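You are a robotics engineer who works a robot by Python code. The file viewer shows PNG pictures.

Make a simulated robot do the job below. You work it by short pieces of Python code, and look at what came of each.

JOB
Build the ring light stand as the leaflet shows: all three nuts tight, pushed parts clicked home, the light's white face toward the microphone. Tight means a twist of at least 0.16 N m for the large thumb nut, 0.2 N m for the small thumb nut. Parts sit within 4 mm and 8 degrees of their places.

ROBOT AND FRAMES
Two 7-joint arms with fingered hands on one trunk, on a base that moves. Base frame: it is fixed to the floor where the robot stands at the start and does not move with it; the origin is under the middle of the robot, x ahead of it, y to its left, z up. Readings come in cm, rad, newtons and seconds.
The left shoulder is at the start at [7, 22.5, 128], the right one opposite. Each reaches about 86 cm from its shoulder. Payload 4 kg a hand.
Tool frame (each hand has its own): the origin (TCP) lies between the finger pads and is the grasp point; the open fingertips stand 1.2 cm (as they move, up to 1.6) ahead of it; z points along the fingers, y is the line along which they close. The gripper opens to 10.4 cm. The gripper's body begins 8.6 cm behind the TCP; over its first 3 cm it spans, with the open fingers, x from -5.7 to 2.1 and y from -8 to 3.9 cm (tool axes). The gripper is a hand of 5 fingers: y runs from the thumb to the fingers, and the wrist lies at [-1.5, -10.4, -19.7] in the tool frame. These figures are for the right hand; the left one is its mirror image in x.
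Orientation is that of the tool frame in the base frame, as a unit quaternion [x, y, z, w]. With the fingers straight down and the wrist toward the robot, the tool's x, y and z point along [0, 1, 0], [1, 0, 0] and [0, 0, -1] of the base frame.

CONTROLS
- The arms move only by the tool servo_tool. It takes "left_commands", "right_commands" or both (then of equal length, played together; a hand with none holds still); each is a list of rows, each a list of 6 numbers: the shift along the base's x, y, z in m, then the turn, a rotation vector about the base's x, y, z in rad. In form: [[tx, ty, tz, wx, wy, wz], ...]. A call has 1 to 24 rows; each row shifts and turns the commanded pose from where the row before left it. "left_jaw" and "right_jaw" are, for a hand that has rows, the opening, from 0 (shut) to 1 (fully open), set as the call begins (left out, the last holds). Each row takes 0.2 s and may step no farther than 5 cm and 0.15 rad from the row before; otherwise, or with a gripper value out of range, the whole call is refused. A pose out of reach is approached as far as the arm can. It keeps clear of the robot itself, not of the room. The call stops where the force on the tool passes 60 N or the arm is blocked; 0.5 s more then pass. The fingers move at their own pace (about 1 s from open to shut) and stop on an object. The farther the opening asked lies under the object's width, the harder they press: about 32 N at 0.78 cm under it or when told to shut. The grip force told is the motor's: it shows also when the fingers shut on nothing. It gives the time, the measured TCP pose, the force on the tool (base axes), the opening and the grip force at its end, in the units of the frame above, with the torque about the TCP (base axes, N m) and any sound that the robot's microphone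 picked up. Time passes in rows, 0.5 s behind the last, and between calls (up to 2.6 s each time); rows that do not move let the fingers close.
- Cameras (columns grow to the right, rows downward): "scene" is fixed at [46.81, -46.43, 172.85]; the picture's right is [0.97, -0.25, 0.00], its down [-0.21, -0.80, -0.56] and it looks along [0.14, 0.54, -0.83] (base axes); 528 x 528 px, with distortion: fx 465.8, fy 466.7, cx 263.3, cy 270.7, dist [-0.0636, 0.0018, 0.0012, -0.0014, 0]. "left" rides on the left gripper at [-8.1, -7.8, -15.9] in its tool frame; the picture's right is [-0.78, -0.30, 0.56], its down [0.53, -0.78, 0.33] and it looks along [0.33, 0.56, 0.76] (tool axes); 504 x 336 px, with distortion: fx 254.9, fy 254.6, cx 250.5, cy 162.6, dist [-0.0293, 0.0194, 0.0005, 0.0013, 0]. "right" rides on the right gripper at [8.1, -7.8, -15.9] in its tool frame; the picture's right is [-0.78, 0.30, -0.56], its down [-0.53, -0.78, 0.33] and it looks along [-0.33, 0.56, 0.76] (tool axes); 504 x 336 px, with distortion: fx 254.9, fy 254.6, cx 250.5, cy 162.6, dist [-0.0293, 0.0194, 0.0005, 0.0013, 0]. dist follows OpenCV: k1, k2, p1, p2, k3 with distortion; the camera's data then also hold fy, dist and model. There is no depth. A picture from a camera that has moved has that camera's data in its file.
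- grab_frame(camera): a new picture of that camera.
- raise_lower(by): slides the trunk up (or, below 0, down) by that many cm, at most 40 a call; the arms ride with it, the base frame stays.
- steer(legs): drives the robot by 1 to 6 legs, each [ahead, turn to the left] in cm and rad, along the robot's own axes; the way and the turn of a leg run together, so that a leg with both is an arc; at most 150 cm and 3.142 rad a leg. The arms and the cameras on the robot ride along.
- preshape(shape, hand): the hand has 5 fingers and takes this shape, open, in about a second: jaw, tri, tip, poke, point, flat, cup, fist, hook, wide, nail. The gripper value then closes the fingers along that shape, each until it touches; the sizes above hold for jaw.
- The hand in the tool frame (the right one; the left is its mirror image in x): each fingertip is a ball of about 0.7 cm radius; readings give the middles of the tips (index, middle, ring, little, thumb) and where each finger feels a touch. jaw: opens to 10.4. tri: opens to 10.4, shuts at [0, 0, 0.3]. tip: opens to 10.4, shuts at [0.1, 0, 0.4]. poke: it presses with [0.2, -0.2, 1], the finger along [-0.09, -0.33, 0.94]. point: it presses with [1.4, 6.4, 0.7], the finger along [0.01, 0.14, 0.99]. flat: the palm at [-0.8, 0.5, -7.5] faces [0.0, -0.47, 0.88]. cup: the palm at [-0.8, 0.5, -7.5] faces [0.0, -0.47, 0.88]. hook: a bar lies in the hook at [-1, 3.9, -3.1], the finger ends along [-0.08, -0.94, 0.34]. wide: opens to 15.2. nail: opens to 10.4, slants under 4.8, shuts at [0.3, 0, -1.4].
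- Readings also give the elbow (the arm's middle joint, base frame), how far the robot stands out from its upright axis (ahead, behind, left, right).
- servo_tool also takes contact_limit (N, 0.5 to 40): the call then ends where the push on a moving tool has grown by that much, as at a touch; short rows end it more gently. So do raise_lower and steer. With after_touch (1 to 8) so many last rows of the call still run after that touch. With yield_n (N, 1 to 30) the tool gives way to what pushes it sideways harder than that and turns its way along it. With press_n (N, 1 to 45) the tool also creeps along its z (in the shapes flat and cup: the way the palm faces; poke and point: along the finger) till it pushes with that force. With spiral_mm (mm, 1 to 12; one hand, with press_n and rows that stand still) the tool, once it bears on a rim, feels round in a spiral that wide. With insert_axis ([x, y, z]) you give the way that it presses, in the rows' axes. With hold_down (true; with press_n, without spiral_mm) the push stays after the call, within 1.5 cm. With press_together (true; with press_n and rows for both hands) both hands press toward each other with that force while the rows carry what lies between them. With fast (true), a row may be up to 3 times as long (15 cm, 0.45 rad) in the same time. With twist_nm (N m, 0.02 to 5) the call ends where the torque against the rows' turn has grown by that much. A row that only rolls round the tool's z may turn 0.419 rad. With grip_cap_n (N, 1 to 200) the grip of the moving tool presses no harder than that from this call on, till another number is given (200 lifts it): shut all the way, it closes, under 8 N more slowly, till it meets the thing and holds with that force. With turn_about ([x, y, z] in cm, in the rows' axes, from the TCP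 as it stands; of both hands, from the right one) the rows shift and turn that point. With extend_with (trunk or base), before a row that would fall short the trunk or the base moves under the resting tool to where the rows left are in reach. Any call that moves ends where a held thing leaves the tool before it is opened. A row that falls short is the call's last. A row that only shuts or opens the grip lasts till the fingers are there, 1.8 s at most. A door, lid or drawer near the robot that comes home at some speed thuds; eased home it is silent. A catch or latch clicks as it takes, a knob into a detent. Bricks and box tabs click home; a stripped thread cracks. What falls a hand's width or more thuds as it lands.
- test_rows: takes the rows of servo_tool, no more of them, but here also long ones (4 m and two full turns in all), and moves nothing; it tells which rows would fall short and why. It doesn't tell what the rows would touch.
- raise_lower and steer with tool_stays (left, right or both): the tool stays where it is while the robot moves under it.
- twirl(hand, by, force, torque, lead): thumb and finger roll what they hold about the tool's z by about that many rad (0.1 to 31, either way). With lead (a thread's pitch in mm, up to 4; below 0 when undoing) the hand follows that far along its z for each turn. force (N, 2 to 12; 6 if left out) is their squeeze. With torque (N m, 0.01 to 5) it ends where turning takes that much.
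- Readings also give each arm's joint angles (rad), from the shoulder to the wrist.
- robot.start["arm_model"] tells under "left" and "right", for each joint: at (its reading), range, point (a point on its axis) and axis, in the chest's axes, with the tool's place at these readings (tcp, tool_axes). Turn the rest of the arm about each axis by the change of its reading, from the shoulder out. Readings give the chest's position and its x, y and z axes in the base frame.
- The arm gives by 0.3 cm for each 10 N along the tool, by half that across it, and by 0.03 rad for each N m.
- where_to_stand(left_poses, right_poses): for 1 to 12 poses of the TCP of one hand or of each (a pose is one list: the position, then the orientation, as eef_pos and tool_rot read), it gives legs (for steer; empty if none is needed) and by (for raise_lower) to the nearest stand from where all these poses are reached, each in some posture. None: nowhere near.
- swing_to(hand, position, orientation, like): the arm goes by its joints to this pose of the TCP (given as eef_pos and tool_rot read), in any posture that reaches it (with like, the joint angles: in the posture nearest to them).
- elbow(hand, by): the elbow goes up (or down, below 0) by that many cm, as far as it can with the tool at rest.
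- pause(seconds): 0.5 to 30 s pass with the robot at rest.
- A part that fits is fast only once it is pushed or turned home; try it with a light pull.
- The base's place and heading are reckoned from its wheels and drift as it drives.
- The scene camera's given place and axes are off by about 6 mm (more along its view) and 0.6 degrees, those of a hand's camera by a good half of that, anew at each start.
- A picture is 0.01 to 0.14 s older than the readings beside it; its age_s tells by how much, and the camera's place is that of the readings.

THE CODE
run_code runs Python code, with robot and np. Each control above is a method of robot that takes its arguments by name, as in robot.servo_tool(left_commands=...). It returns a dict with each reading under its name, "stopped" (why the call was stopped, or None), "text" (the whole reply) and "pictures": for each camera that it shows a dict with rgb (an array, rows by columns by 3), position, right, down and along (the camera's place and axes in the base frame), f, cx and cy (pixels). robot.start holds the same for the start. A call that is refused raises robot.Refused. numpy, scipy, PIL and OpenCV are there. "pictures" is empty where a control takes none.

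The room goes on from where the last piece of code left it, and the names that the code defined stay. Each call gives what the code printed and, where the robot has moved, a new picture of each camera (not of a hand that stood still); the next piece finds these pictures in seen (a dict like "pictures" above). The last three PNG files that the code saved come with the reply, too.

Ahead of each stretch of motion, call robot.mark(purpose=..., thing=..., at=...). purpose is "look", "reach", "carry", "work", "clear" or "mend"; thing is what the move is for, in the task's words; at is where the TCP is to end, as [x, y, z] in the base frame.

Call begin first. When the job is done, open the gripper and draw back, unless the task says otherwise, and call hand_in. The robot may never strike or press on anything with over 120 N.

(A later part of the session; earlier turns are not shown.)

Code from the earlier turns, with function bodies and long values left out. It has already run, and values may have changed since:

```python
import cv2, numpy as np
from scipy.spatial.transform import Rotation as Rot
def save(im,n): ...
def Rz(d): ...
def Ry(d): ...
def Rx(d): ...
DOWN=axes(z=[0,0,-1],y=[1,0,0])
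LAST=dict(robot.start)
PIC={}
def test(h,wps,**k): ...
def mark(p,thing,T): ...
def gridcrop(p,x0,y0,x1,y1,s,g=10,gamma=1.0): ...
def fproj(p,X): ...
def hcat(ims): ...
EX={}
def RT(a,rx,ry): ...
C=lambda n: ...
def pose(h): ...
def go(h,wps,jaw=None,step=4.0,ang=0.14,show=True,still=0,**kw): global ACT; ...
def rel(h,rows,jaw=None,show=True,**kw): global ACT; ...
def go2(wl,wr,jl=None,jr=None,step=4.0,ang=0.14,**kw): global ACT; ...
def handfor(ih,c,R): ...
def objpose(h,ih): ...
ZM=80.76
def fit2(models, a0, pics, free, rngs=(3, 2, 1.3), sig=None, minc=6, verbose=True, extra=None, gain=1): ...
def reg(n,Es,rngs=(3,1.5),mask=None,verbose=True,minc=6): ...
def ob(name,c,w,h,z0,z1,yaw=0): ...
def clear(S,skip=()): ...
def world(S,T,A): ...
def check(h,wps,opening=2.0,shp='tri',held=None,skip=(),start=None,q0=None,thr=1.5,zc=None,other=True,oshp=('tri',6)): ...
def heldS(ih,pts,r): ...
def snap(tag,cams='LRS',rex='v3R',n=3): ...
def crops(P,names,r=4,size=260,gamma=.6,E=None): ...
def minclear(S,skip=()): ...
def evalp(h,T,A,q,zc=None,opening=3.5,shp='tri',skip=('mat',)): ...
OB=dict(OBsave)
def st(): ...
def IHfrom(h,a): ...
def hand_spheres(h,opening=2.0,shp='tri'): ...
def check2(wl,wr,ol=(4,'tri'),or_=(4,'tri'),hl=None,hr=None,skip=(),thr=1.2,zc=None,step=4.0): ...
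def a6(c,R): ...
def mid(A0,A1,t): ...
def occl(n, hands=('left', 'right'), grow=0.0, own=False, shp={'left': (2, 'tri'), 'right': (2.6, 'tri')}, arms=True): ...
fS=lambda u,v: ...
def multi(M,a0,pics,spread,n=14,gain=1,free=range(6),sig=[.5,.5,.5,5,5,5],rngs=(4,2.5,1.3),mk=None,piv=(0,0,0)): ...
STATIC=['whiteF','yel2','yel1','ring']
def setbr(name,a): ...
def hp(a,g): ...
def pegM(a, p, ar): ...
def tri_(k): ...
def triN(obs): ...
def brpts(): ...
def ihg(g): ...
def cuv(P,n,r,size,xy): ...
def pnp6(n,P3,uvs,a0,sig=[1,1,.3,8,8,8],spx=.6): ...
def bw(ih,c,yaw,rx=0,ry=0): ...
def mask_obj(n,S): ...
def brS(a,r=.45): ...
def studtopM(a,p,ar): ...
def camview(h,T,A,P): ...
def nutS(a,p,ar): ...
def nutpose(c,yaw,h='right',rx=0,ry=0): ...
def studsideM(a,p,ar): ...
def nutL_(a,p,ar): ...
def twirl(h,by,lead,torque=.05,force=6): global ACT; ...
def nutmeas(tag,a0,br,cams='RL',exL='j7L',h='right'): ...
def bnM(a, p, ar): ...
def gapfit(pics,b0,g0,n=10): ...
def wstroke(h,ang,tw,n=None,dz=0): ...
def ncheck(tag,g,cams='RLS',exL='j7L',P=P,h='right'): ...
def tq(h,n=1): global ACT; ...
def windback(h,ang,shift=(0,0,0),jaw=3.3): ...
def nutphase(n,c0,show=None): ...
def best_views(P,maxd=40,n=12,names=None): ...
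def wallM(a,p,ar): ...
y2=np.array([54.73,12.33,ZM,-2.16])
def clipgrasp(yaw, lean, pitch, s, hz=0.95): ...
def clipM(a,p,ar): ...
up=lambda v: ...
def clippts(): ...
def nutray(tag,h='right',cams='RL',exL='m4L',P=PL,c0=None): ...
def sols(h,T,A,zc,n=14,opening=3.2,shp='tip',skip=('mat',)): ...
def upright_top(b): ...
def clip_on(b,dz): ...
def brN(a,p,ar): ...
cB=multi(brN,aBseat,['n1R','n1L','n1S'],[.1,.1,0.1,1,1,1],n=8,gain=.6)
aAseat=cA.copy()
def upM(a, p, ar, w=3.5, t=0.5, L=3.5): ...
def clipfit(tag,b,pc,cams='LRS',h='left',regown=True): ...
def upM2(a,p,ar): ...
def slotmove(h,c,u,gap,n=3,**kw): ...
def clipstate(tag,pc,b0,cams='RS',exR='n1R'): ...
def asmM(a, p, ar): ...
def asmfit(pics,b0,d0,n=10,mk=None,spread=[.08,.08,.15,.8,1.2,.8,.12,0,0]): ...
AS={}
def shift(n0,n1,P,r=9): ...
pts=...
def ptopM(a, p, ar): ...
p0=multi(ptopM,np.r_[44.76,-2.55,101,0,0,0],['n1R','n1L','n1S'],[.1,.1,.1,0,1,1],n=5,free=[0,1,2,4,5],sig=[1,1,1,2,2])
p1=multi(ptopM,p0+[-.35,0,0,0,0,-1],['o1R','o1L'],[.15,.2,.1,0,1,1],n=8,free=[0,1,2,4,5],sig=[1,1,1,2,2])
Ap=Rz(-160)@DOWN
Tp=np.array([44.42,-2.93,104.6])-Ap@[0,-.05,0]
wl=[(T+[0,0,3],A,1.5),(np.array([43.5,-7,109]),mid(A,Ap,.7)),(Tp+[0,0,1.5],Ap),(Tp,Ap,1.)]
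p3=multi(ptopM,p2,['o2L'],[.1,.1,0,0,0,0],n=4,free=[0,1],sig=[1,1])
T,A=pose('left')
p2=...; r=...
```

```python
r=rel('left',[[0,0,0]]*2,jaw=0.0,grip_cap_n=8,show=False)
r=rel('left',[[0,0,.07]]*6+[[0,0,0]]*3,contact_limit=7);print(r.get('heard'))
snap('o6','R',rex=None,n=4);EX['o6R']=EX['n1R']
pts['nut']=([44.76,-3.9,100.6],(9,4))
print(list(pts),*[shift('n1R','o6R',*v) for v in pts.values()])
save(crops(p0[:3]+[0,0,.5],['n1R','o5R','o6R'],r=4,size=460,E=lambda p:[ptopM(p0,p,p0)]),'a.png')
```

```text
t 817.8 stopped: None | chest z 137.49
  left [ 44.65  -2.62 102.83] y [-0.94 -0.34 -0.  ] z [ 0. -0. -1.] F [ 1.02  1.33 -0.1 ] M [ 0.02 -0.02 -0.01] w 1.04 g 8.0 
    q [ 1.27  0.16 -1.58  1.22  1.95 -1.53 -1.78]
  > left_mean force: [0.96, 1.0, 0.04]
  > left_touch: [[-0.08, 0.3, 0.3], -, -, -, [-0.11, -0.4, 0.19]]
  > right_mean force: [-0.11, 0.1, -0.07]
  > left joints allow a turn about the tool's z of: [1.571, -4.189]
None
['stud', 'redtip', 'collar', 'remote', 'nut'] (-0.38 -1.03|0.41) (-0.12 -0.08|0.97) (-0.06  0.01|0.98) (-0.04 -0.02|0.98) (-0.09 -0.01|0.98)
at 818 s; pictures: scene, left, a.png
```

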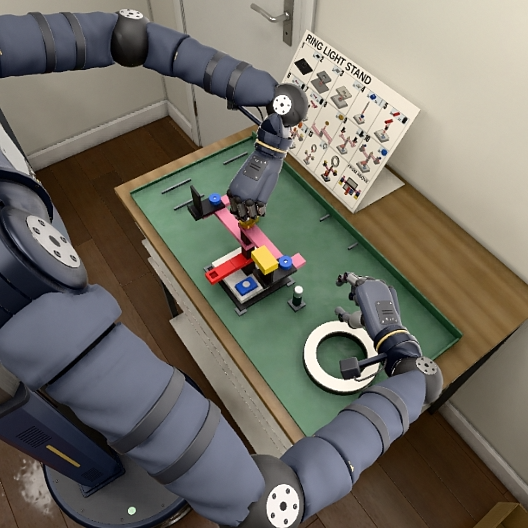

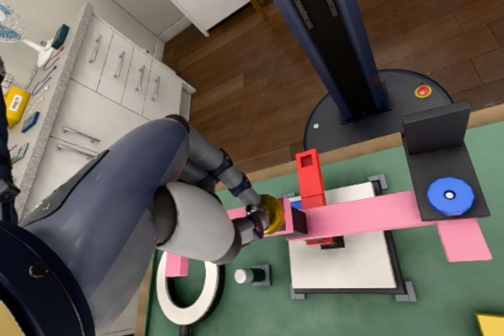

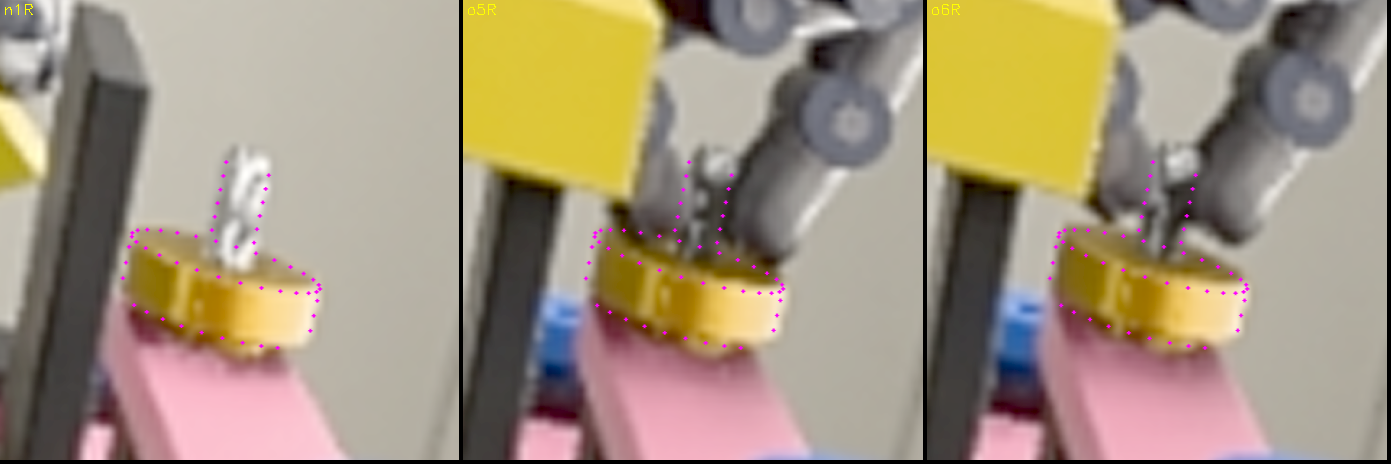

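```python
r=rel('left',[[0,0,.08]]*4+[[0,0,0]]*3,contact_limit=6);print(r.get('heard'))
snap('o7','R',rex=None,n=4);EX['o7R']=EX['n1R']
print(list(pts),*[shift('n1R','o7R',*v) for v in pts.values()])
save(crops(p0[:3]+[0,0,.5],['n1R','o6R','o7R'],r=4,size=460,E=lambda p:[ptopM(p0,p,p0)]),'a.png')
```

```text
t 819.4 stopped: None | chest z 137.49
  left [ 44.68  -2.62 103.15] y [-0.94 -0.34 -0.  ] z [ 0. -0. -1.] F [ 1.36  1.1  -0.3 ] M [0.02 0.02 0.02] w 0.79 g 7.9 
    q [ 1.28  0.16 -1.57  1.22  1.95 -1.54 -1.78]
  > left_mean force: [0.66, 2.05, 0.22]
  > left_touch: [[-0.07, 0.3, 0.27], -, -, -, [-0.09, -0.51, 0.16]]
  > right_mean force: [0.05, -0.03, -0.02]
  > left joints allow a turn about the tool's z of: [1.571, -4.189]
None
['stud', 'redtip', 'collar', 'remote', 'nut'] (-0.95  0.64|0.37) (-0.09 -0.08|0.96) (-0.04  0.03|0.99) (-0.02 -0.00|0.99) (-0.06  0.00|0.98)
at 819 s; pictures: scene, left, a.png
```

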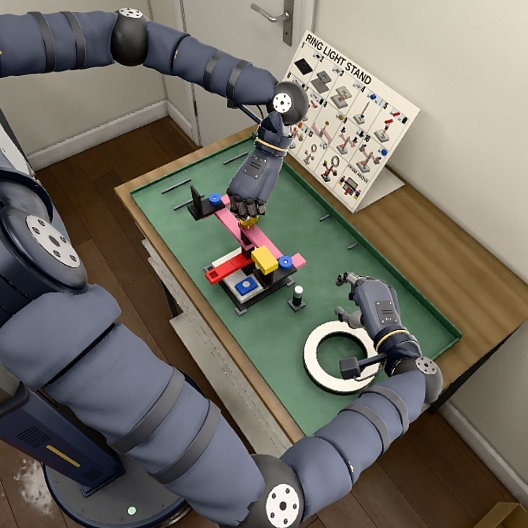

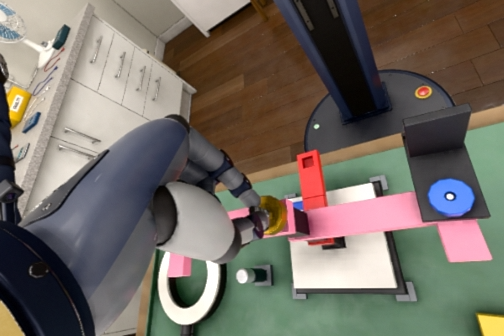

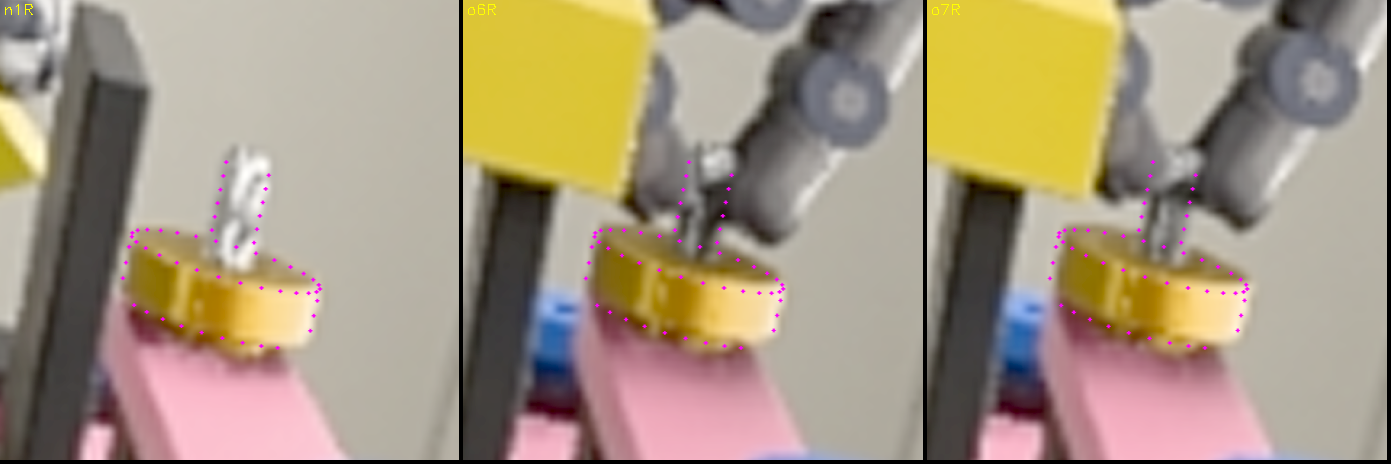

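```python
ob('clipR',[40.4,-15.4],3.0,4.6,104.4,106.4);setbr('brB',np.r_[cB[:4],0,0])
def squeeze_pose(az,tilt,roll=0,c=(40.8,10.3,97.45),flip=False):
    # az: way the fingers point (deg), tilt: below the horizontal
    A=Rz(az)@Ry(-(90-tilt))@Rz(180 if flip else 0)@DOWN;A=Rot.from_rotvec(A[:,2]*np.radians(roll)).as_matrix()@A
    return np.array(c)-A@[0,-.1,.33],A
for az in(-90,-70,-50,-30,0):
  for tilt in(0,10,18):
    for flip in(False,True):
        T,A=squeeze_pose(az,tilt,flip=flip);ch=minclear(world(hand_spheres('left',9.3,'tip'),T,A),('pinkLT',))
        s=[(zc,sols('left',T,A,zc,n=6,opening=9.3)) for zc in(137.5,)]
        q,e,mg,ch_,ca,el=evalp('left',T,A,np.array([-.3,.74,0,1.48,2.49,-.98,-1.32]),137.5,9.3,'tip',skip=())
        print(az,tilt,flip,ch,[(x[0][0],x[0][1].tolist(),x[0][2]) for zc,x in s if x],'|',q.round(2),round(e,2),round(mg,2),ca)
```

```text
-90 0 False (0.7, 'brAu') [(0.11, [0.62, 0.45, -1.61, 0.66, 0.4, 1.9, 0.61], (4.1, 'rimL'))] | [ 0.3   0.25 -0.35  0.66  2.54 -1.94 -2.13] 0.0 0.07 (2.0, 'mat')
-90 0 True (0.6, 'brAu') [(0.77, [0.45, 0.96, -1.06, 1.74, -1.24, 0.78, -1.42], (15.3, 'brAu'))] | [ 0.31  0.91 -0.87  1.74  1.79 -0.88  1.76] 0.0 0.77 (15.3, 'brAu')
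-90 10 False (0.6, 'brAu') [(0.36, [0.68, 0.6, -1.66, 0.92, 0.34, 1.65, 0.57], (5.9, 'rimL'))] | [ 0.21  0.32 -0.31  0.92  2.43 -1.75 -2.04] 0.0 0.25 (5.7, 'mat')
-90 10 True (0.5, 'brAu') [(0.67, [0.52, 0.98, -1.11, 1.85, -1.53, 0.82, -1.1], (14.8, 'brAu'))] | [ 0.63  1.   -1.25  1.85  1.66 -0.75  2.03] 0.0 0.67 (14.8, 'brAu')
-90 18 False (0.4, 'brAu') [(0.54, [0.74, 0.7, -1.71, 1.09, 0.3, 1.47, 0.57], (8.3, 'rimL'))] | [ 0.16  0.37 -0.29  1.09  2.33 -1.63 -1.96] 0.0 0.38 (8.3, 'rimL')
-90 18 True (0.4, 'brAu') [(0.6, [0.74, 1.0, -1.34, 1.92, -1.68, 0.82, -0.87], (14.5, 'brAu'))] | [ 1.64  0.76 -2.54  1.92  2.19 -0.2   1.95] 0.0 0.03 (14.5, 'brAu')
-70 0 False (0.7, 'brAu') [(0.38, [0.45, 0.61, -1.44, 1.0, 0.47, 1.62, 0.34], (4.7, 'rimL'))] | [ 0.02  0.2  -0.11  1.    2.52 -1.67 -2.2 ] 0.0 0.34 (2.0, 'mat')
-70 0 True (0.4, 'brAl') [(0.57, [0.42, 1.07, -1.22, 1.94, -1.6, 0.33, -0.88], (15.3, 'brAu'))] | [ 0.21  1.01 -0.95  1.94  1.48 -0.45  2.24] 0.0 0.57 (15.3, 'brAu')
-70 10 False (0.6, 'brAu') [(0.64, [0.42, 0.74, -1.38, 1.21, 0.39, 1.37, 0.36], (6.3, 'rimL'))] | [-0.06  0.27 -0.12  1.21  2.44 -1.47 -2.13] 0.0 0.42 (5.7, 'mat')
-70 10 True (0.6, 'brAu') [(0.48, [0.51, 1.06, -1.25, 2.03, -2.01, 0.52, -0.42], (14.8, 'brAu'))] | [ 1.47  0.9  -2.45  2.03  2.83  0.15  1.4 ] 0.0 0.03 (14.8, 'brAu')
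-70 18 False (0.6, 'brAu') [(0.83, [0.46, 0.83, -1.41, 1.36, 0.39, 1.18, 0.35], (8.7, 'rimL'))] | [-0.1   0.34 -0.15  1.36  2.38 -1.32 -2.05] 0.0 0.48 (8.7, 'rimL')
-70 18 True (0.5, 'brAu') [(0.43, [1.0, 1.05, -1.77, 2.08, -2.18, 0.53, -0.03], (14.5, 'brAu'))] | [ 1.53  0.81 -2.54  2.02  2.83  0.19  1.47] 2.73 0.03 (14.0, 'brAu')
-50 0 False (0.7, 'brAu') [(0.58, [0.17, 0.62, -1.13, 1.2, 0.49, 1.43, 0.09], (7.8, 'rimL'))] | [-0.18  0.08  0.02  1.2   2.54 -1.47 -2.38] 0.0 0.33 (2.1, 'mat')
-50 0 True (0.5, 'brAl') [(0.42, [1.04, 0.99, -2.13, 2.09, -0.65, -0.5, -1.46], (15.5, 'brAu'))] | [ 0.61  1.06 -1.61  2.09  2.83  0.39  1.17] 0.0 0.03 (15.5, 'brAu')
-50 10 False (0.7, 'brAu') [(0.82, [0.15, 0.74, -1.13, 1.41, 0.52, 1.19, 0.05], (9.2, 'rimL'))] | [-0.27  0.13  0.    1.41  2.46 -1.25 -2.29] 0.0 0.41 (5.8, 'mat')
-50 10 True (0.7, 'brAu') [(0.35, [1.02, 1.01, -1.99, 2.17, -0.02, -0.55, -2.02], (15.0, 'brAu'))] | [ 1.37  0.86 -2.42  2.17  2.83  0.6   1.61] 0.0 0.03 (15.0, 'brAu')
-50 18 False (0.7, 'brAu') [(0.96, [0.16, 0.83, -1.16, 1.55, 0.59, 1.0, -0.0], (11.2, 'rimL'))] | [-0.32  0.19 -0.02  1.55  2.38 -1.08 -2.2 ] 0.0 0.49 (8.9, 'mat')
-50 18 True (0.8, 'brAu') [(0.31, [1.21, 0.94, -2.12, 2.2, 0.23, -0.66, -2.1], (14.6, 'brAu'))] | [ 1.45  0.78 -2.54  2.16  2.83  0.61  1.7 ] 2.92 0.03 (14.7, 'brAu')
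-30 0 False (0.7, 'brAu') [(0.71, [-0.13, 0.45, -0.75, 1.31, 0.4, 1.29, -0.11], (14.0, 'rimL'))] | [-0.31 -0.11  0.13  1.31  2.55 -1.36 -2.6 ] 0.0 0.29 (4.3, 'mat')
-30 0 True (0.6, 'brAu') [(0.35, [0.94, 0.85, -2.12, 2.17, -0.53, -1.01, -1.39], (15.8, 'brAu'))] | [-0.01  0.84 -0.99  2.17  2.83  0.72  0.95] 0.0 0.03 (15.8, 'brAu')
-30 10 False (0.7, 'brAu') [(0.92, [-0.22, 0.52, -0.7, 1.51, 0.43, 1.03, -0.14], (15.1, 'brA'))] | [-0.4  -0.1   0.11  1.52  2.46 -1.12 -2.51] 0.0 0.3 (7.9, 'mat')
-30 10 True (0.8, 'brAu') [(0.28, [1.1, 0.81, -2.18, 2.23, -0.2, -1.03, -1.49], (15.3, 'brAu'))] | [ 1.36  0.62 -2.54  2.22  2.83  1.09  2.01] 0.95 0.03 (15.5, 'brAu')
-30 18 False (0.9, 'brAu') [(0.85, [-0.25, 0.59, -0.7, 1.66, 0.54, 0.84, -0.23], (15.5, 'brA'))] | [-0.47 -0.07  0.08  1.66  2.36 -0.93 -2.41] 0.0 0.33 (10.8, 'mat')
-30 18 True (0.9, 'brAu') [(0.26, [1.23, 0.76, -2.22, 2.26, 0.06, -1.03, -1.56], (15.0, 'brAu'))] | [ 1.36  0.69 -2.54  2.22  2.83  0.99  1.97] 4.35 0.03 (15.9, 'brAu')
0 0 False (0.7, 'brAu') [(0.48, [-0.13, 0.3, -0.89, 1.31, -2.38, -1.47, 2.44], (14.1, 'hx2'))] | [-0.37 -0.37  0.23  1.34  2.66 -1.33 -2.97] 1.85 0.03 (6.9, 'mat')
0 0 True (0.6, 'brAu') [(0.41, [0.48, 0.61, -1.63, 2.1, -0.48, -1.53, -1.49], (16.2, 'brAu'))] | [-0.67 -0.37 -0.24  2.1   2.69  0.56  0.02] 0.0 0.03 (16.2, 'brAu')
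0 10 False (0.8, 'brAu') [(0.6, [-0.06, 0.44, -1.1, 1.51, -2.07, -1.41, 2.23], (15.6, 'redarm'))] | [-0.49 -0.37  0.13  1.53  2.66 -1.06 -2.97] 1.43 0.03 (10.4, 'mat')
0 10 True (0.8, 'brAu') [(0.34, [0.98, 0.52, -2.05, 2.17, -0.02, -1.61, -1.16], (15.4, 'brAu'))] | [-0.59 -0.34 -0.3   2.17  2.67  0.89  0.05] 0.0 0.06 (15.6, 'brAu')
0 18 False (0.9, 'brAu') [(0.62, [0.0, 0.53, -1.23, 1.65, -1.85, -1.38, 2.09], (16.1, 'brA'))] | [-0.57 -0.37  0.07  1.67  2.66 -0.84 -2.97] 1.0 0.03 (13.1, 'mat')
0 18 True (1.0, 'brAu') [(0.32, [1.04, 0.54, -2.0, 2.2, 0.18, -1.54, -1.2], (15.2, 'brAu'))] | [-0.49 -0.3  -0.33  2.2   2.67  1.17  0.08] 0.0 0.1 (15.2, 'brAu')
at 819 s; pictures: none, as the robot has not moved
```

```python
gY2=clipgrasp(0,-35,0,0,1.12);PY2=hp(np.r_[y2,0,0],gY2);print(PY2[0],clear(world(hand_spheres('left',3.9,'tip'),*PY2))['mat'])
T,A=pose('left');Ah=PY2[1]
wl=[(T+[0,0,2.5],A,1.5),(np.array([52,6,108.]),Rz(-110)@DOWN),(np.array([57,15,101.]),Rz(-55)@Rx(-15)@DOWN),(np.array([55.5,16,91.]),mid(Rz(-55)@Rx(-15)@DOWN,Ah,.85)),(PY2[0]+[0,.8,3.2],Ah)]
q=check('left',wl,3.9,'tip',skip=('stud','nutL'),oshp=('tip',3.6),thr=3.5)
check('left',[PY2],3.9,'tip',start=wl[-1],q0=q,skip=('yel2',),thr=3.5,other=False)
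test('left',wl+[PY2]);
```

```text
[54.84 12.53 82.17] (0.3709576022144532, 19)
left n 34 ik err 0.00 q [ 0.62  0.7  -1.29  1.34  0.91 -0.22  0.89] margin 0.45 j 6 other arm 18.0 elbow [ 23.31  42.19 116.36]
    yel2 2.1 at 33 [0.0, -2.6, 0.3]
left n 2 ik err 0.00 q [ 0.64  0.63 -1.37  1.21  0.95 -0.13  0.86] margin 1.03 j 2 other arm 99.0 elbow [ 24.31  40.26 115.44]
    mat 0.4 at 1 [0.0, -2.6, 0.3]
every row is in reach
left fingertips at the last pose, as now bent (base frame): [[65.2, 30.5, 81.9], [62.9, 34.3, 86.4], [62.1, 35.9, 86.0], [61.6, 37.0, 85.7], [63.4, 30.0, 82.0]]
at 819 s; pictures: scene
```

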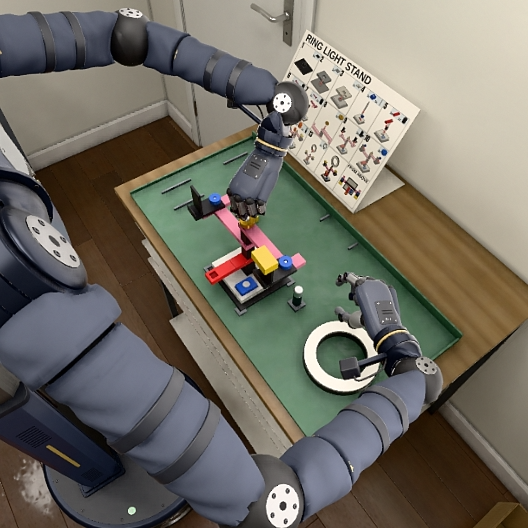

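```python
gY2=clipgrasp(0,-28,0,0,1.1);PY2=hp(np.r_[y2,0,0],gY2);Ah=PY2[1]
T,A=pose('left')
wl=[(T+[0,0,2.5],A,1.5),(np.array([52,6,108.]),Rz(-110)@DOWN),(np.array([57,15,101.]),Rz(-55)@Rx(-15)@DOWN),(np.array([55.7,15.5,91.]),mid(Rz(-55)@Rx(-15)@DOWN,Ah,.85)),(PY2[0]+[0,.5,3.2],Ah)]
q=check('left',wl+[PY2],3.9,'tip',skip=('stud','nutL','yel2','mat'),oshp=('tip',3.6),thr=3.5)
mark('clear','pole',wl[0][0])
r=rel('left',[[0,0,0]],jaw=3.9/10.4,show=False)
mark('reach','second yellow clip',wl[-1][0])
r=go('left',wl)
snap('p1','LRS',rex=None,n=4);EX['p1R']=EX['n1R'];EX['p1L']=np.zeros(6)
c2=multi(clipM,np.r_[y2,0,0],['p1L'],[.1,.1,0,1,0,0],n=4,free=[0,1,3],sig=[1,1,5])
print(list(pts),*[shift('n1R','p1R',*v) for v in pts.values()])
AS['p1']=asmfit(['p1R','p1S'],np.r_[45.3,-15.1,99.3,90,3.5,0],1.25,n=8)
save(hcat([crops(c2[:3]+[0,0,1],['p1L'],r=5,size=460,gamma=1,E=lambda p:[clipM(c2,p,c2)]),crops([42,-15.3,103],['p1R','p1S'],r=5.5,size=460,E=lambda p:[asmM(AS['p1'],p,AS['p1'])])]),'a.png')
```

```text
left n 36 ik err 0.00 q [ 0.59  0.61 -1.26  1.28  0.59 -0.31  1.08] margin 0.45 j 6 other arm 18.0 elbow [ 23.59  39.85 114.59]
    studL 3.2 at 35 [-8.5, -8.4, -16.8]
    brA 3.5 at 35 [-8.5, -8.4, -16.8]
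    brAu 3.3 at 35 [-8.5, -8.4, -16.8]
    nutLs 2.6 at 35 [-8.5, -8.4, -16.8]
t 827.8 stopped: None | chest z 137.46
  left [54.83 12.9  85.26] y [ 1.   -0.04 -0.  ] z [-0.02 -0.47 -0.88] F [ 0.09 -0.03  0.  ] M [ 0.04 -0.03  0.01] w 3.92 g 0.0 
    q [ 0.67  0.69 -1.34  1.38  0.59 -0.35  1.18]
  > left joints allow a turn about the tool's z of: [1.396, -2.443]
19.0 [54.81 12.28 80.76 -2.36  0.    0.  ]
19.0 [54.81 12.28 80.76 -2.37  0.    0.  ]
19.0 [54.81 12.28 80.76 -2.37  0.    0.  ]
19.0 [54.81 12.28 80.76 -2.4   0.    0.  ]
['stud', 'redtip', 'collar', 'remote', 'nut'] (-0.02  0.01|0.61) (-0.01 -0.09|0.98) (-0.00  0.00|0.99) ( 0.01 -0.02|0.99) (-0.01 -0.01|0.99)
['p1R', 'p1S'] 194.4 [ 45.18 -15.09  99.48  88.85   3.28  -0.7    1.15  -0.08  -0.07]
['p1R', 'p1S'] 194.4 [ 45.18 -15.08  99.47  88.81   3.3   -0.72   1.15  -0.08  -0.07]
at 828 s; pictures: scene, left, a.png
```

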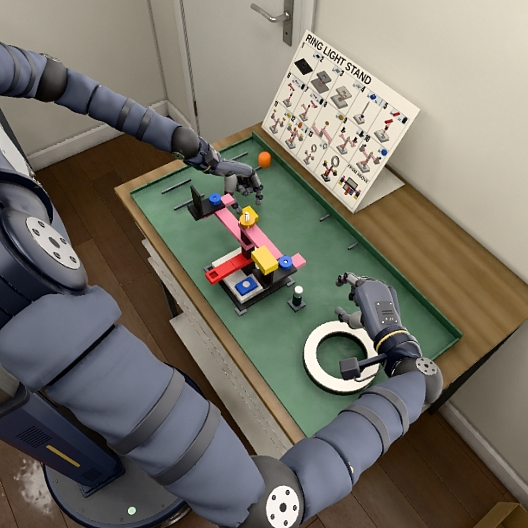

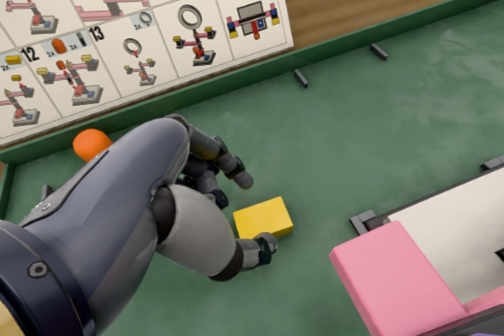

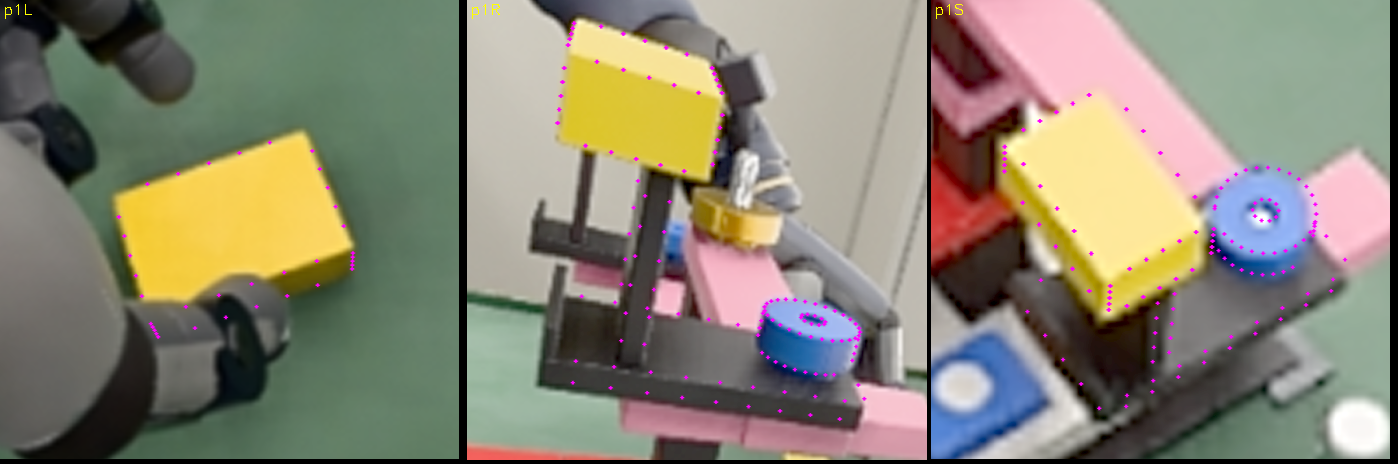

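```python
PY2=hp(c2,gY2);STATIC[:]=[k for k in STATIC if k!='yel2']
mark('reach','second yellow clip',PY2[0])
r=go('left',[(PY2[0]+[0,0,1.5],PY2[1],.9),(PY2[0],PY2[1],.8)],contact_limit=4)
snap('p2','L',rex=None,n=4);EX['p2L']=np.zeros(6)
c2=multi(clipM,c2,['p2L'],[.1,.1,0,1,0,0],n=3,free=[0,1,3],sig=[1,1,5]);d=hp(c2,gY2)[0]-pose('left')[0];print('off',d)
if np.abs(d).max()<.4:
    r=rel('left',[[0,0,0]]*2,jaw=0.0,grip_cap_n=9)
    snap('p3','L',rex=None,n=4);EX['p3L']=np.zeros(6)
    c2=multi(clipM,c2,['p3L'],[.1,.1,0.05,1,1,1],n=6,sig=[1,1,.1,5,5,5]);ihY2=IHfrom('left',c2)
    save(crops(c2[:3]+[0,0,1],['p3L'],r=5,size=500,gamma=1,E=lambda p:[clipM(c2,p,c2)]),'a.png')
```

```text
t 829.4 stopped: None | chest z 137.45
  left [54.94 12.45 82.15] y [ 1.   -0.04 -0.  ] z [-0.02 -0.47 -0.88] F [-0.16 -0.15 -0.4 ] M [-0.03  0.01 -0.01] w 3.92 g 0.0 
    q [ 0.65  0.62 -1.34  1.27  0.57 -0.28  1.16]
  > left joints allow a turn about the tool's z of: [1.222, -2.269]
18.8 [54.71 12.29 80.76 -2.83  0.    0.  ]
18.8 [54.71 12.29 80.76 -2.78  0.    0.  ]
18.8 [54.71 12.29 80.76 -2.79  0.    0.  ]
off [-0.12 -0.    0.02]
t 831.1 stopped: None | chest z 137.45
  left [54.95 12.46 82.13] y [ 1.   -0.04 -0.  ] z [-0.02 -0.47 -0.88] F [-0.41  0.04  0.2 ] M [-0.01  0.03 -0.02] w 2.44 g 9.0 
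    q [ 0.64  0.62 -1.34  1.27  0.57 -0.28  1.16]
  > left_mean force: [-0.17, 0.05, -0.01]
  > left_touch: [[-0.04, 1.21, 0.41], -, -, -, [0.05, -1.51, 0.29]]
  > right_mean force: [0.16, -0.12, -0.16]
  > left joints allow a turn about the tool's z of: [1.222, -2.269]
18.2 [54.93 12.37 80.69 -3.42  1.77  0.96]
18.2 [54.92 12.37 80.71 -3.44  1.76  1.03]
18.1 [54.92 12.38 80.71 -3.33  1.98  1.08]
18.1 [54.91 12.38 80.72 -3.42  1.87  1.09]
at 831 s; pictures: scene, left, a.png
```

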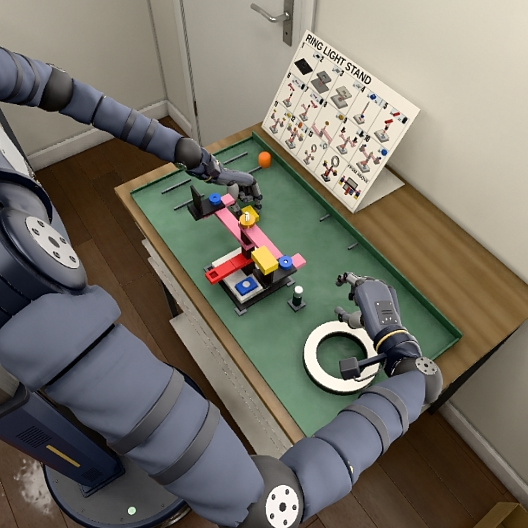

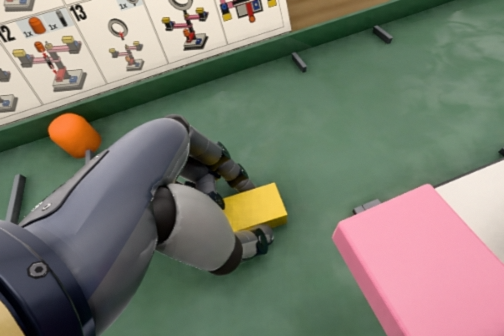

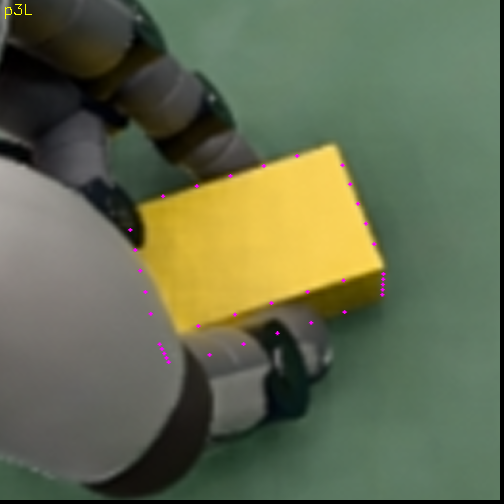

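```python
OB.pop('yel2',None);hY2=heldS(ihY2,clippts(),.4)
TR_,AR_=pose('right');TO2=TR_+[-6,0,0]
for cpos,tilt in(([45,13,106],-38),([44,12,105.5],-35),([46,14,105],-40)):
    R=Rx(tilt)@Rz(-3);pr,uvr,dr=camview('right',TO2,AR_,cpos);print(cpos,uvr,dr,np.degrees(np.arcsin(-R[:,2]@(pr-cpos)/dr)).round())
print(camview('right',TO2,AR_,[40.3,10.4,101.5]))
PO=handfor(ihY2,[45,13.5,106],Rx(-38)@Rz(-10));T,A=pose('left')
wl=[(T+[.3,.6,3],A,1.5),(np.array([56,17,94.]),A),(np.array([53,17,103.]),mid(A,PO[1],.5)),PO]
q=check2(wl,[(TO2,AR_)],(2.9,'tip'),(3.6,'tip'),hY2,None,skip=('mat',),thr=3)
test('left',wl)
for cy in(0,180):
    cH,RH=clip_on(aAseat,.7);RH=RH@Rz(180+cy) if True else RH
    P_=handfor(ihY2,cH,RH);print(cy,a6(cH,RH))
    w2=[handfor(ihY2,cH+[1,1,3],RH)]+[P_] if cy==0 else [handfor(ihY2,[43,13,107],Rx(-15)@Rz(-70)),handfor(ihY2,[41,11,106],Rz(-140)),handfor(ihY2,cH+[0,0,2],RH),P_]
    check('left',w2,2.9,'tip',held=hY2,start=PO,q0=q['left'],other=False,skip=('mat',))
```

```text
[45, 13, 106] [171.  50.] 53.4 34.0
[44, 12, 105.5] [166.  51.] 52.2 30.0
[46, 14, 105] [174.  56.] 54.7 34.0
(array([ 32.7, -38.9, 109. ]), array([141.,  69.]), 50.4)
n 12 between (np.float64(34.0), 0)
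  left err 0.00 q [ 0.08  1.02 -0.57  1.91  2.33 -0.38 -0.28] elbow [ 10.  50. 120.]
  right err 0.00 q [ 0.18  1.04 -0.61  1.46  2.58 -1.01 -1.57] elbow [ 12. -51. 120.]
every row is in reach
left fingertips at the last pose, as now bent (base frame): [[56.2, 29.0, 107.3], [52.6, 34.0, 108.3], [52.1, 35.3, 107.1], [51.9, 36.3, 106.3], [52.5, 28.2, 106.8]]
0 [ 39.71  10.45 101.82  -3.54  -2.15  -1.74]
left n 9 ik err 0.00 q [ 0.04  0.88 -0.62  2.34  0.41 -0.89  1.17] margin 0.14 j 4 other arm 99.0 elbow [  9.78  47.1  115.74]
    brAu 0.5 at 8 [0.4, 1.1, 1.0]
180 [ 39.71  10.45 101.82 176.46  -2.15  -1.74]
left n 34 ik err 0.00 q [ 1.28  0.22 -1.71  1.43  1.79 -1.95 -1.71] margin 0.03 j 6 other arm 99.0 elbow [ 38.47  27.44 127.85]
    brAu 0.5 at 33 [0.4, -1.1, 1.0]
at 831 s; pictures: scene
```

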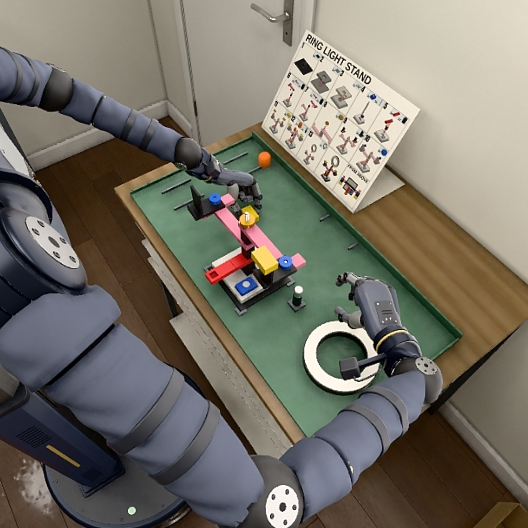

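```python
mark('carry','second yellow clip',PO[0])
r=go2(wl,[(TO2,AR_)],step=3.5)
snap('p4','LRS',rex=None,n=5);EX['p4R']=np.zeros(6);EX['p4L']=np.zeros(6)
pc=a6(*objpose('left',ihY2));print(pc)
save(crops(pc[:3],['p4R','p4S'],r=4,size=600,gamma=1),'a.png')
```

```text
t 834.3 stopped: None | chest z 137.25
  left [ 45.05  14.55 107.4 ] y [ 0.99 -0.11  0.11] z [-0.06 -0.92 -0.38] F [ 0.04 -0.76  0.  ] M [-0.01  0.01  0.01] w 2.44 g 9.1 
    q [ 0.15  1.09 -0.68  1.92  2.48 -0.33 -0.39]
  right [ 43.61 -26.09  99.26] y [0.48 0.65 0.59] z [ 0.01  0.67 -0.74] F [ 0.14 -0.79 -0.5 ] M [-0.01 -0.02  0.03] w 3.64 g 0.1 
    q [ 0.14  1.01 -0.52  1.46  2.52 -1.03 -1.53]
  > left_touch: [[-0.16, 1.3, 0.46], -, -, -, [0.04, -1.46, 0.35]]
  > left joints allow a turn about the tool's z of: [2.967, -0.175]
  > right joints allow a turn about the tool's z of: [0.873, -2.094]
[ 45.04  13.56 106.35 -10.06 -37.8    0.07]
at 834 s; pictures: scene, right, left, a.png
```

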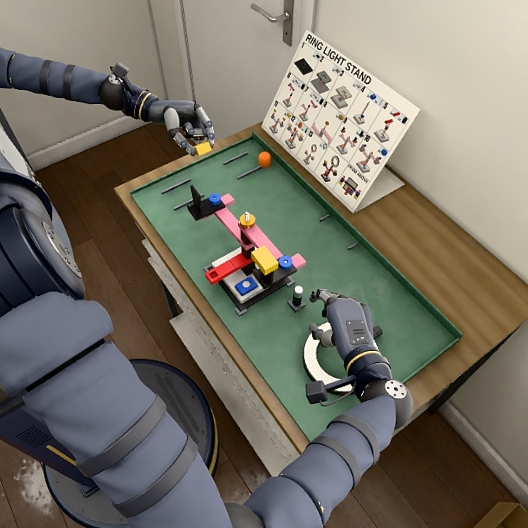

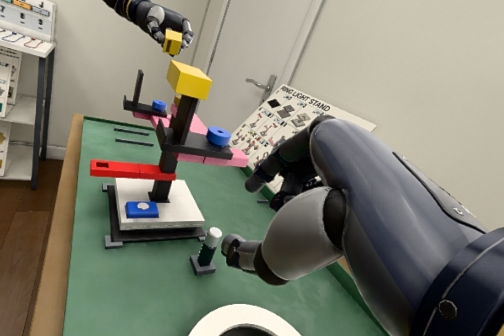

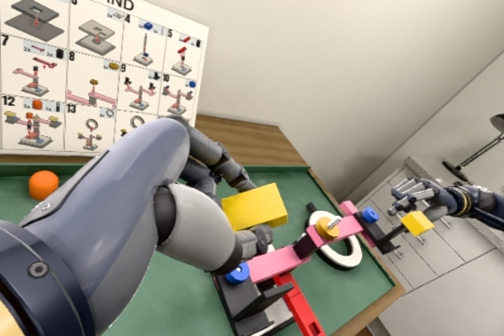

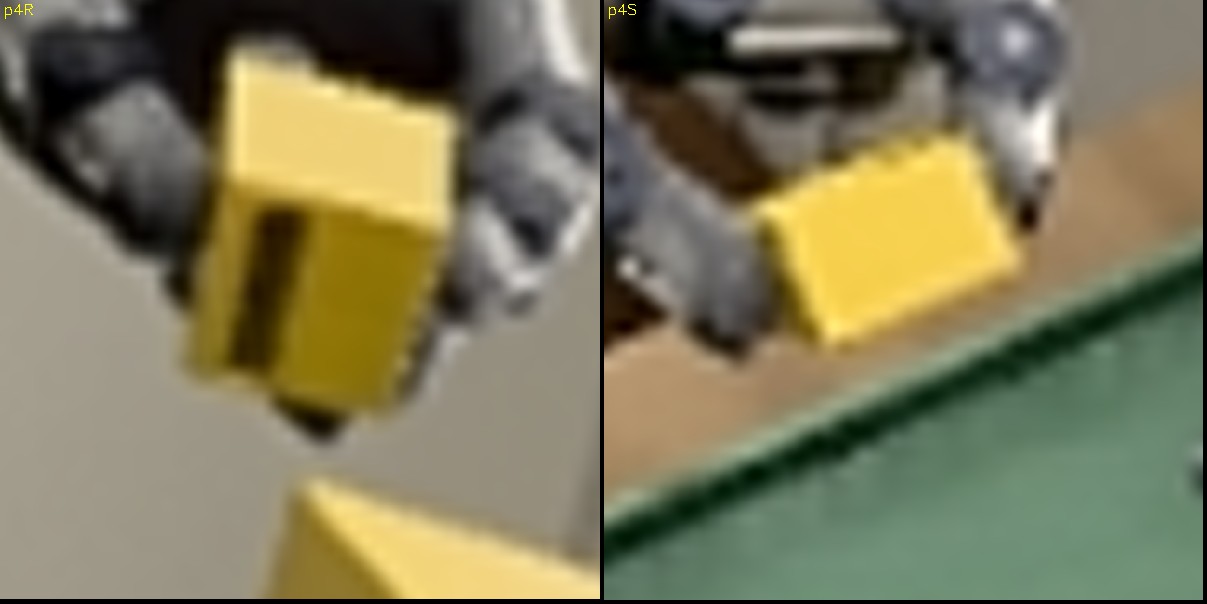

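```python
reg('p4R',st()+[ptopM(p0,C('p4R'),p0)],rngs=(3,1.5,1.2),mask=occl('p4R'))
reg('p4L',st()+[ptopM(p0,C('p4L'),p0)],rngs=(3,1.5,1.2),mask=mask_obj('p4L',np.array([[*pc[:3]+[0,0,.8],2.9]])))
cA=multi(brN,aAseat,['p4R','p4S','p4L'],[.15,.1,0.1,2,1,1],n=12,gain=.6,mk={'p4L':mask_obj('p4L',np.array([[*pc[:3]+[0,0,.8],2.9]]))})
print(upright_top(cA)[0])
save(crops(cA[:3]+[-2,0,3],['p4R','p4S','p4L'],r=5.5,size=460,E=lambda p:[brN(cA,p,cA)]),'a.png')
aAseat=cA.copy();setbr('brA',np.r_[cA[:4],0,0])
cH,RH=clip_on(aAseat,.7);PH=handfor(ihY2,cH,RH);T,A=pose('left')
wl=[handfor(ihY2,[43,13,109],Rx(-12)@Rz(-70)),handfor(ihY2,[41,11,107],Rz(-140)),handfor(ihY2,cH+[0,0,2],RH),(PH[0],PH[1],1.)]
for zc in(140,142.3):check('left',wl,2.9,'tip',held=hY2,start=(T+[0,0,zc-137.3],A),zc=zc,oshp=('tip',3.6),skip=('mat',),thr=2.5)
```

```text
reg p4R [-0.14  0.02 -0.02  0.06 -0.05  0.04] 82 0.19
reg p4L [ 0.06  0.01 -0.03  0.02  0.1  -0.11] 99 0.26
152.0 [44.46 10.04 94.56 87.67  0.68 -0.92]
151.5 [44.45 10.01 94.57 87.79  0.45 -0.89]
151.5 [44.45 10.03 94.56 87.84  0.66 -0.89]
150.6 [44.44 10.02 94.55 87.91  0.53 -0.75]
[ 40.12  10.13 101.09]
left n 35 ik err 0.00 q [ 1.23  0.16 -1.74  1.33  1.76 -1.95 -1.72] margin 0.03 j 6 other arm 23.7 elbow [ 38.1   25.68 128.78]
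    brAu 0.5 at 34 [0.4, -1.1, 1.0]
left n 35 ik err 0.00 q [ 1.17  0.15 -1.72  1.27  1.69 -1.95 -1.76] margin 0.03 j 6 other arm 23.7 elbow [ 37.44  25.21 129.3 ]
    brAu 0.5 at 34 [0.4, -1.1, 1.0]
at 834 s; pictures: a.png
```

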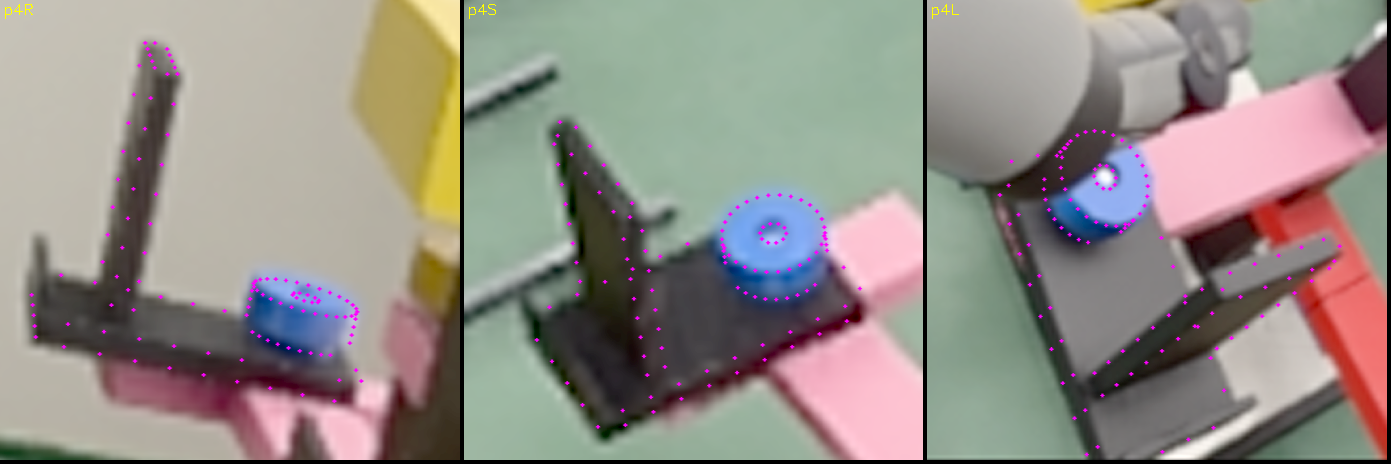

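```python
wl=[handfor(ihY2,[43.5,13,106.5],Rx(-12)@Rz(-70)),handfor(ihY2,[41,11,105.5],Rz(-140)),handfor(ihY2,cH+[0,0,2],RH),(PH[0],PH[1],1.)]
test('left',wl+[handfor(ihY2,cH+[0,0,-2.5],RH)])
check('left',wl,2.9,'tip',held=hY2,oshp=('tip',3.6),skip=('mat',),thr=3)
print(LAST['trunk travel left (down, up)'])
```

```text
every row is in reach
left fingertips at the last pose, as now bent (base frame): [[48.8, 22.5, 100.2], [52.1, 19.3, 105.1], [52.8, 17.7, 104.9], [53.4, 16.6, 104.6], [52.5, 23.6, 100.2]]
left n 35 ik err 0.00 q [ 1.3   0.18 -1.76  1.38  1.84 -1.95 -1.69] margin 0.03 j 6 other arm 23.7 elbow [ 38.76  26.13 128.24]
    brAu 0.5 at 34 [0.4, -1.1, 1.0]
[-86.9, 7.1]
at 834 s; pictures: scene
```

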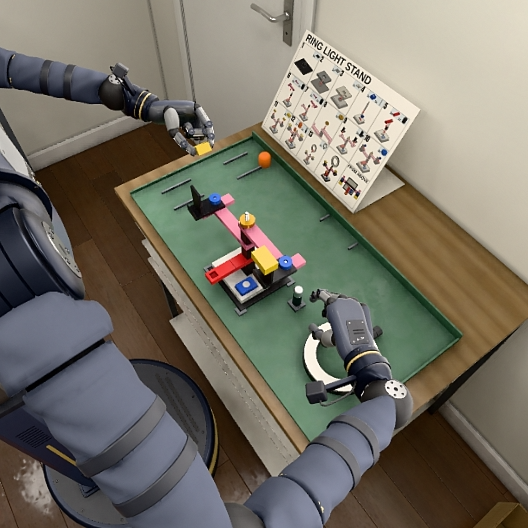

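```python
mark('carry','second yellow clip',PH[0])
r=go('left',wl)
snap('p5','LRS',rex=None,n=5);EX['p5R']=EX['p4R'].copy();EX['p5L']=np.zeros(6)
reg('p5R',st()+[ptopM(p0,C('p5R'),p0)],rngs=(2,1.2),mask=occl('p5R'))
pc=a6(*objpose('left',ihY2));print(pc)
c,u=clipfit('p5',cA,pc)
```

```text
t 840.4 stopped: None | chest z 137.39
  left [ 39.45  10.01 103.1 ] y [-1.    0.02  0.  ] z [ 0.01  0.51 -0.86] F [ 0.28 -0.1  -1.1 ] M [-0.03  0.01 -0.04] w 2.37 g 9.0 
    q [ 1.4   0.15 -1.91  1.38  1.95 -1.85 -1.73]
  > left_touch: [[-0.17, 1.38, 0.39], -, -, -, [-0.07, -1.56, 0.21]]
  > left joints allow a turn about the tool's z of: [1.396, -4.363]
reg p5R [-0.12 -0.01 -0.04  0.05 -0.04  0.04] 86 0.17
[ 39.47  10.17 101.66 177.68   0.76  -0.95]
reg p5L [-0.03 -0.05  0.04  0.03  0.06  0.03] 33 0.13
41.8 [ 39.46  10.28 101.72 176.31   5.75  -2.04]
41.8 [ 39.46  10.28 101.72 176.3    5.8   -2.01]
41.7 [ 39.47  10.28 101.72 176.27   5.96  -2.2 ]
41.7 [ 39.46  10.28 101.71 176.35   6.02  -2.1 ]
41.5 [ 40.12  10.17 100.88  87.75  -0.03  -0.65]
41.5 [ 40.12  10.17 100.88  87.71  -0.02  -0.76]
41.4 [ 40.11  10.17 100.88  87.79  -0.03  -0.84]
41.3 [ 40.12  10.16 100.9   87.58   0.25  -0.6 ]
upright - slot, W [ 0.05 -0.06 -0.86]  along upright axis [ 0.04 -0.06  0.  ]  turn needed [-5.8  1.3  1.5]
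at 840 s; pictures: scene, left, a.png
```

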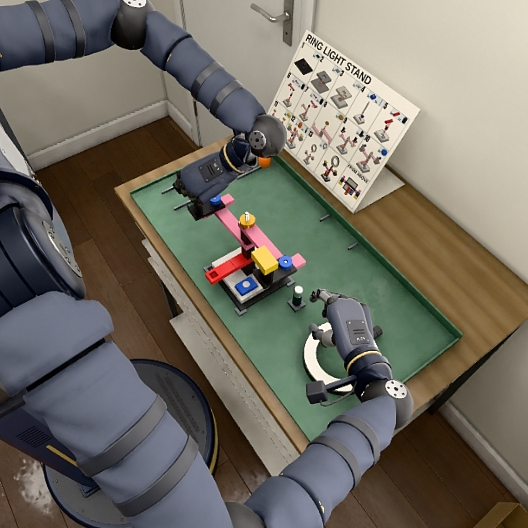

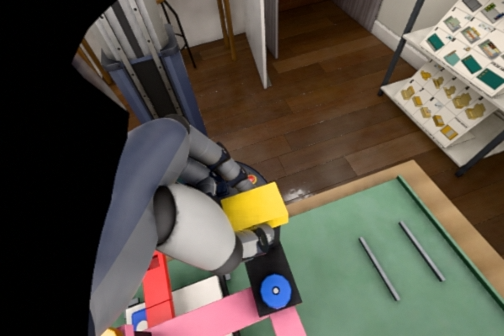

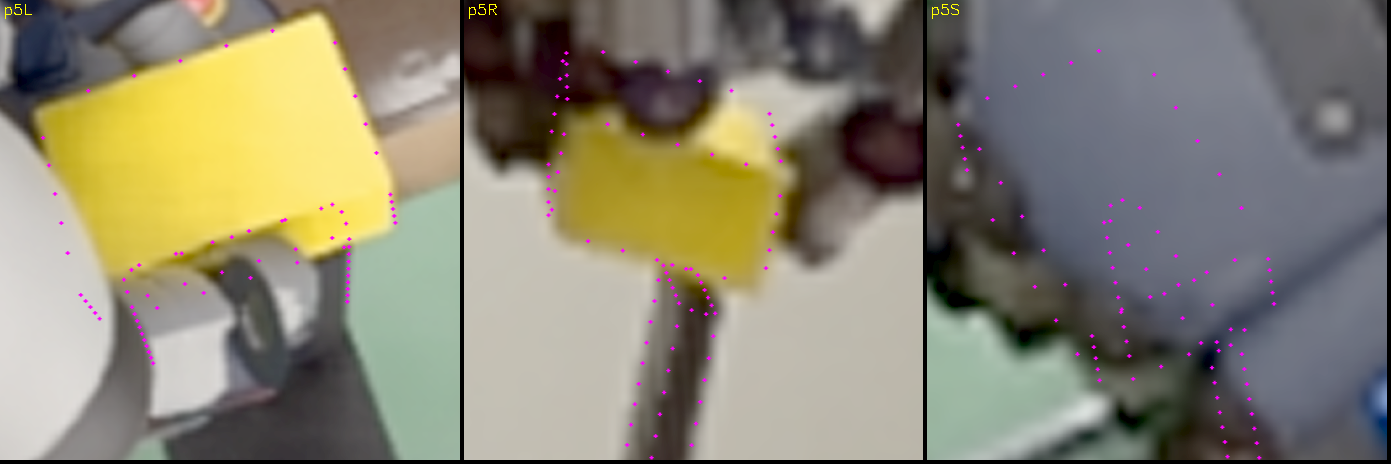

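```python
save(hcat([gridcrop(C(n),205,165,305,255,4.6,gamma=1) for n in('p2L','p3L','p5L')]),'b.png')
c2f=fit2(clipM,np.r_[c2[:2],ZM,c2[3],0,0],['p3L'],[0,1,3],rngs=(3,2,1.3))
pc2=a6(*objpose('left',IHfrom('left',c2f))) if False else None
Tg,Ag=PIC['p3L']['tool'];ih_=(Ag.T@(c2f[:3]-Tg),Ag.T@RT(*c2f[3:6]));pc2=a6(*objpose('left',ih_));print(pc2)
mR=np.zeros((336,504),np.uint8);uv_=fproj(C('p5R'),np.array([pc2[:3]+[0,-2.2,1.75]]))[0];mR[:int(uv_[1])-1,:int(uv_[0])+2]=1
c=multi(clipM,pc2,['p5L','p5R'],[.05,.05,.05,1,1,1],n=8,sig=[.5,.5,.5,2,1,1.5],mk={'p5R':mR})
Rc=RT(*c[3:6]);slot=c[:3]+Rc@[-.61,0,0];Ru=RT(*u[3:6])@Rz(90);print(u[:3]-slot,np.degrees(Rot.from_matrix(Ru@Rc.T).as_rotvec()).round(1))
save(crops(u[:3]+[0,0,.8],['p5L','p5R'],r=3.4,size=660,E=lambda p:[upM(u,p,u),clipM(c,p,c)]),'a.png')
```

```text
fit [54.93 12.34 80.76 -4.34  0.    0.  ] n [20] med [0.22]
[ 39.43  10.18 101.74 176.74   2.47   0.07]
41.9 [ 39.4   10.22 101.61 177.87   2.44  -1.08]
41.9 [ 39.39  10.22 101.61 177.84   2.45  -0.97]
41.8 [ 39.39  10.22 101.61 177.79   2.57  -0.94]
41.8 [ 39.39  10.22 101.61 177.87   2.44  -0.83]
[ 0.11 -0.03 -0.74] [-2.5  0.4 -0.1]
at 840 s; pictures: b.png, a.png
```

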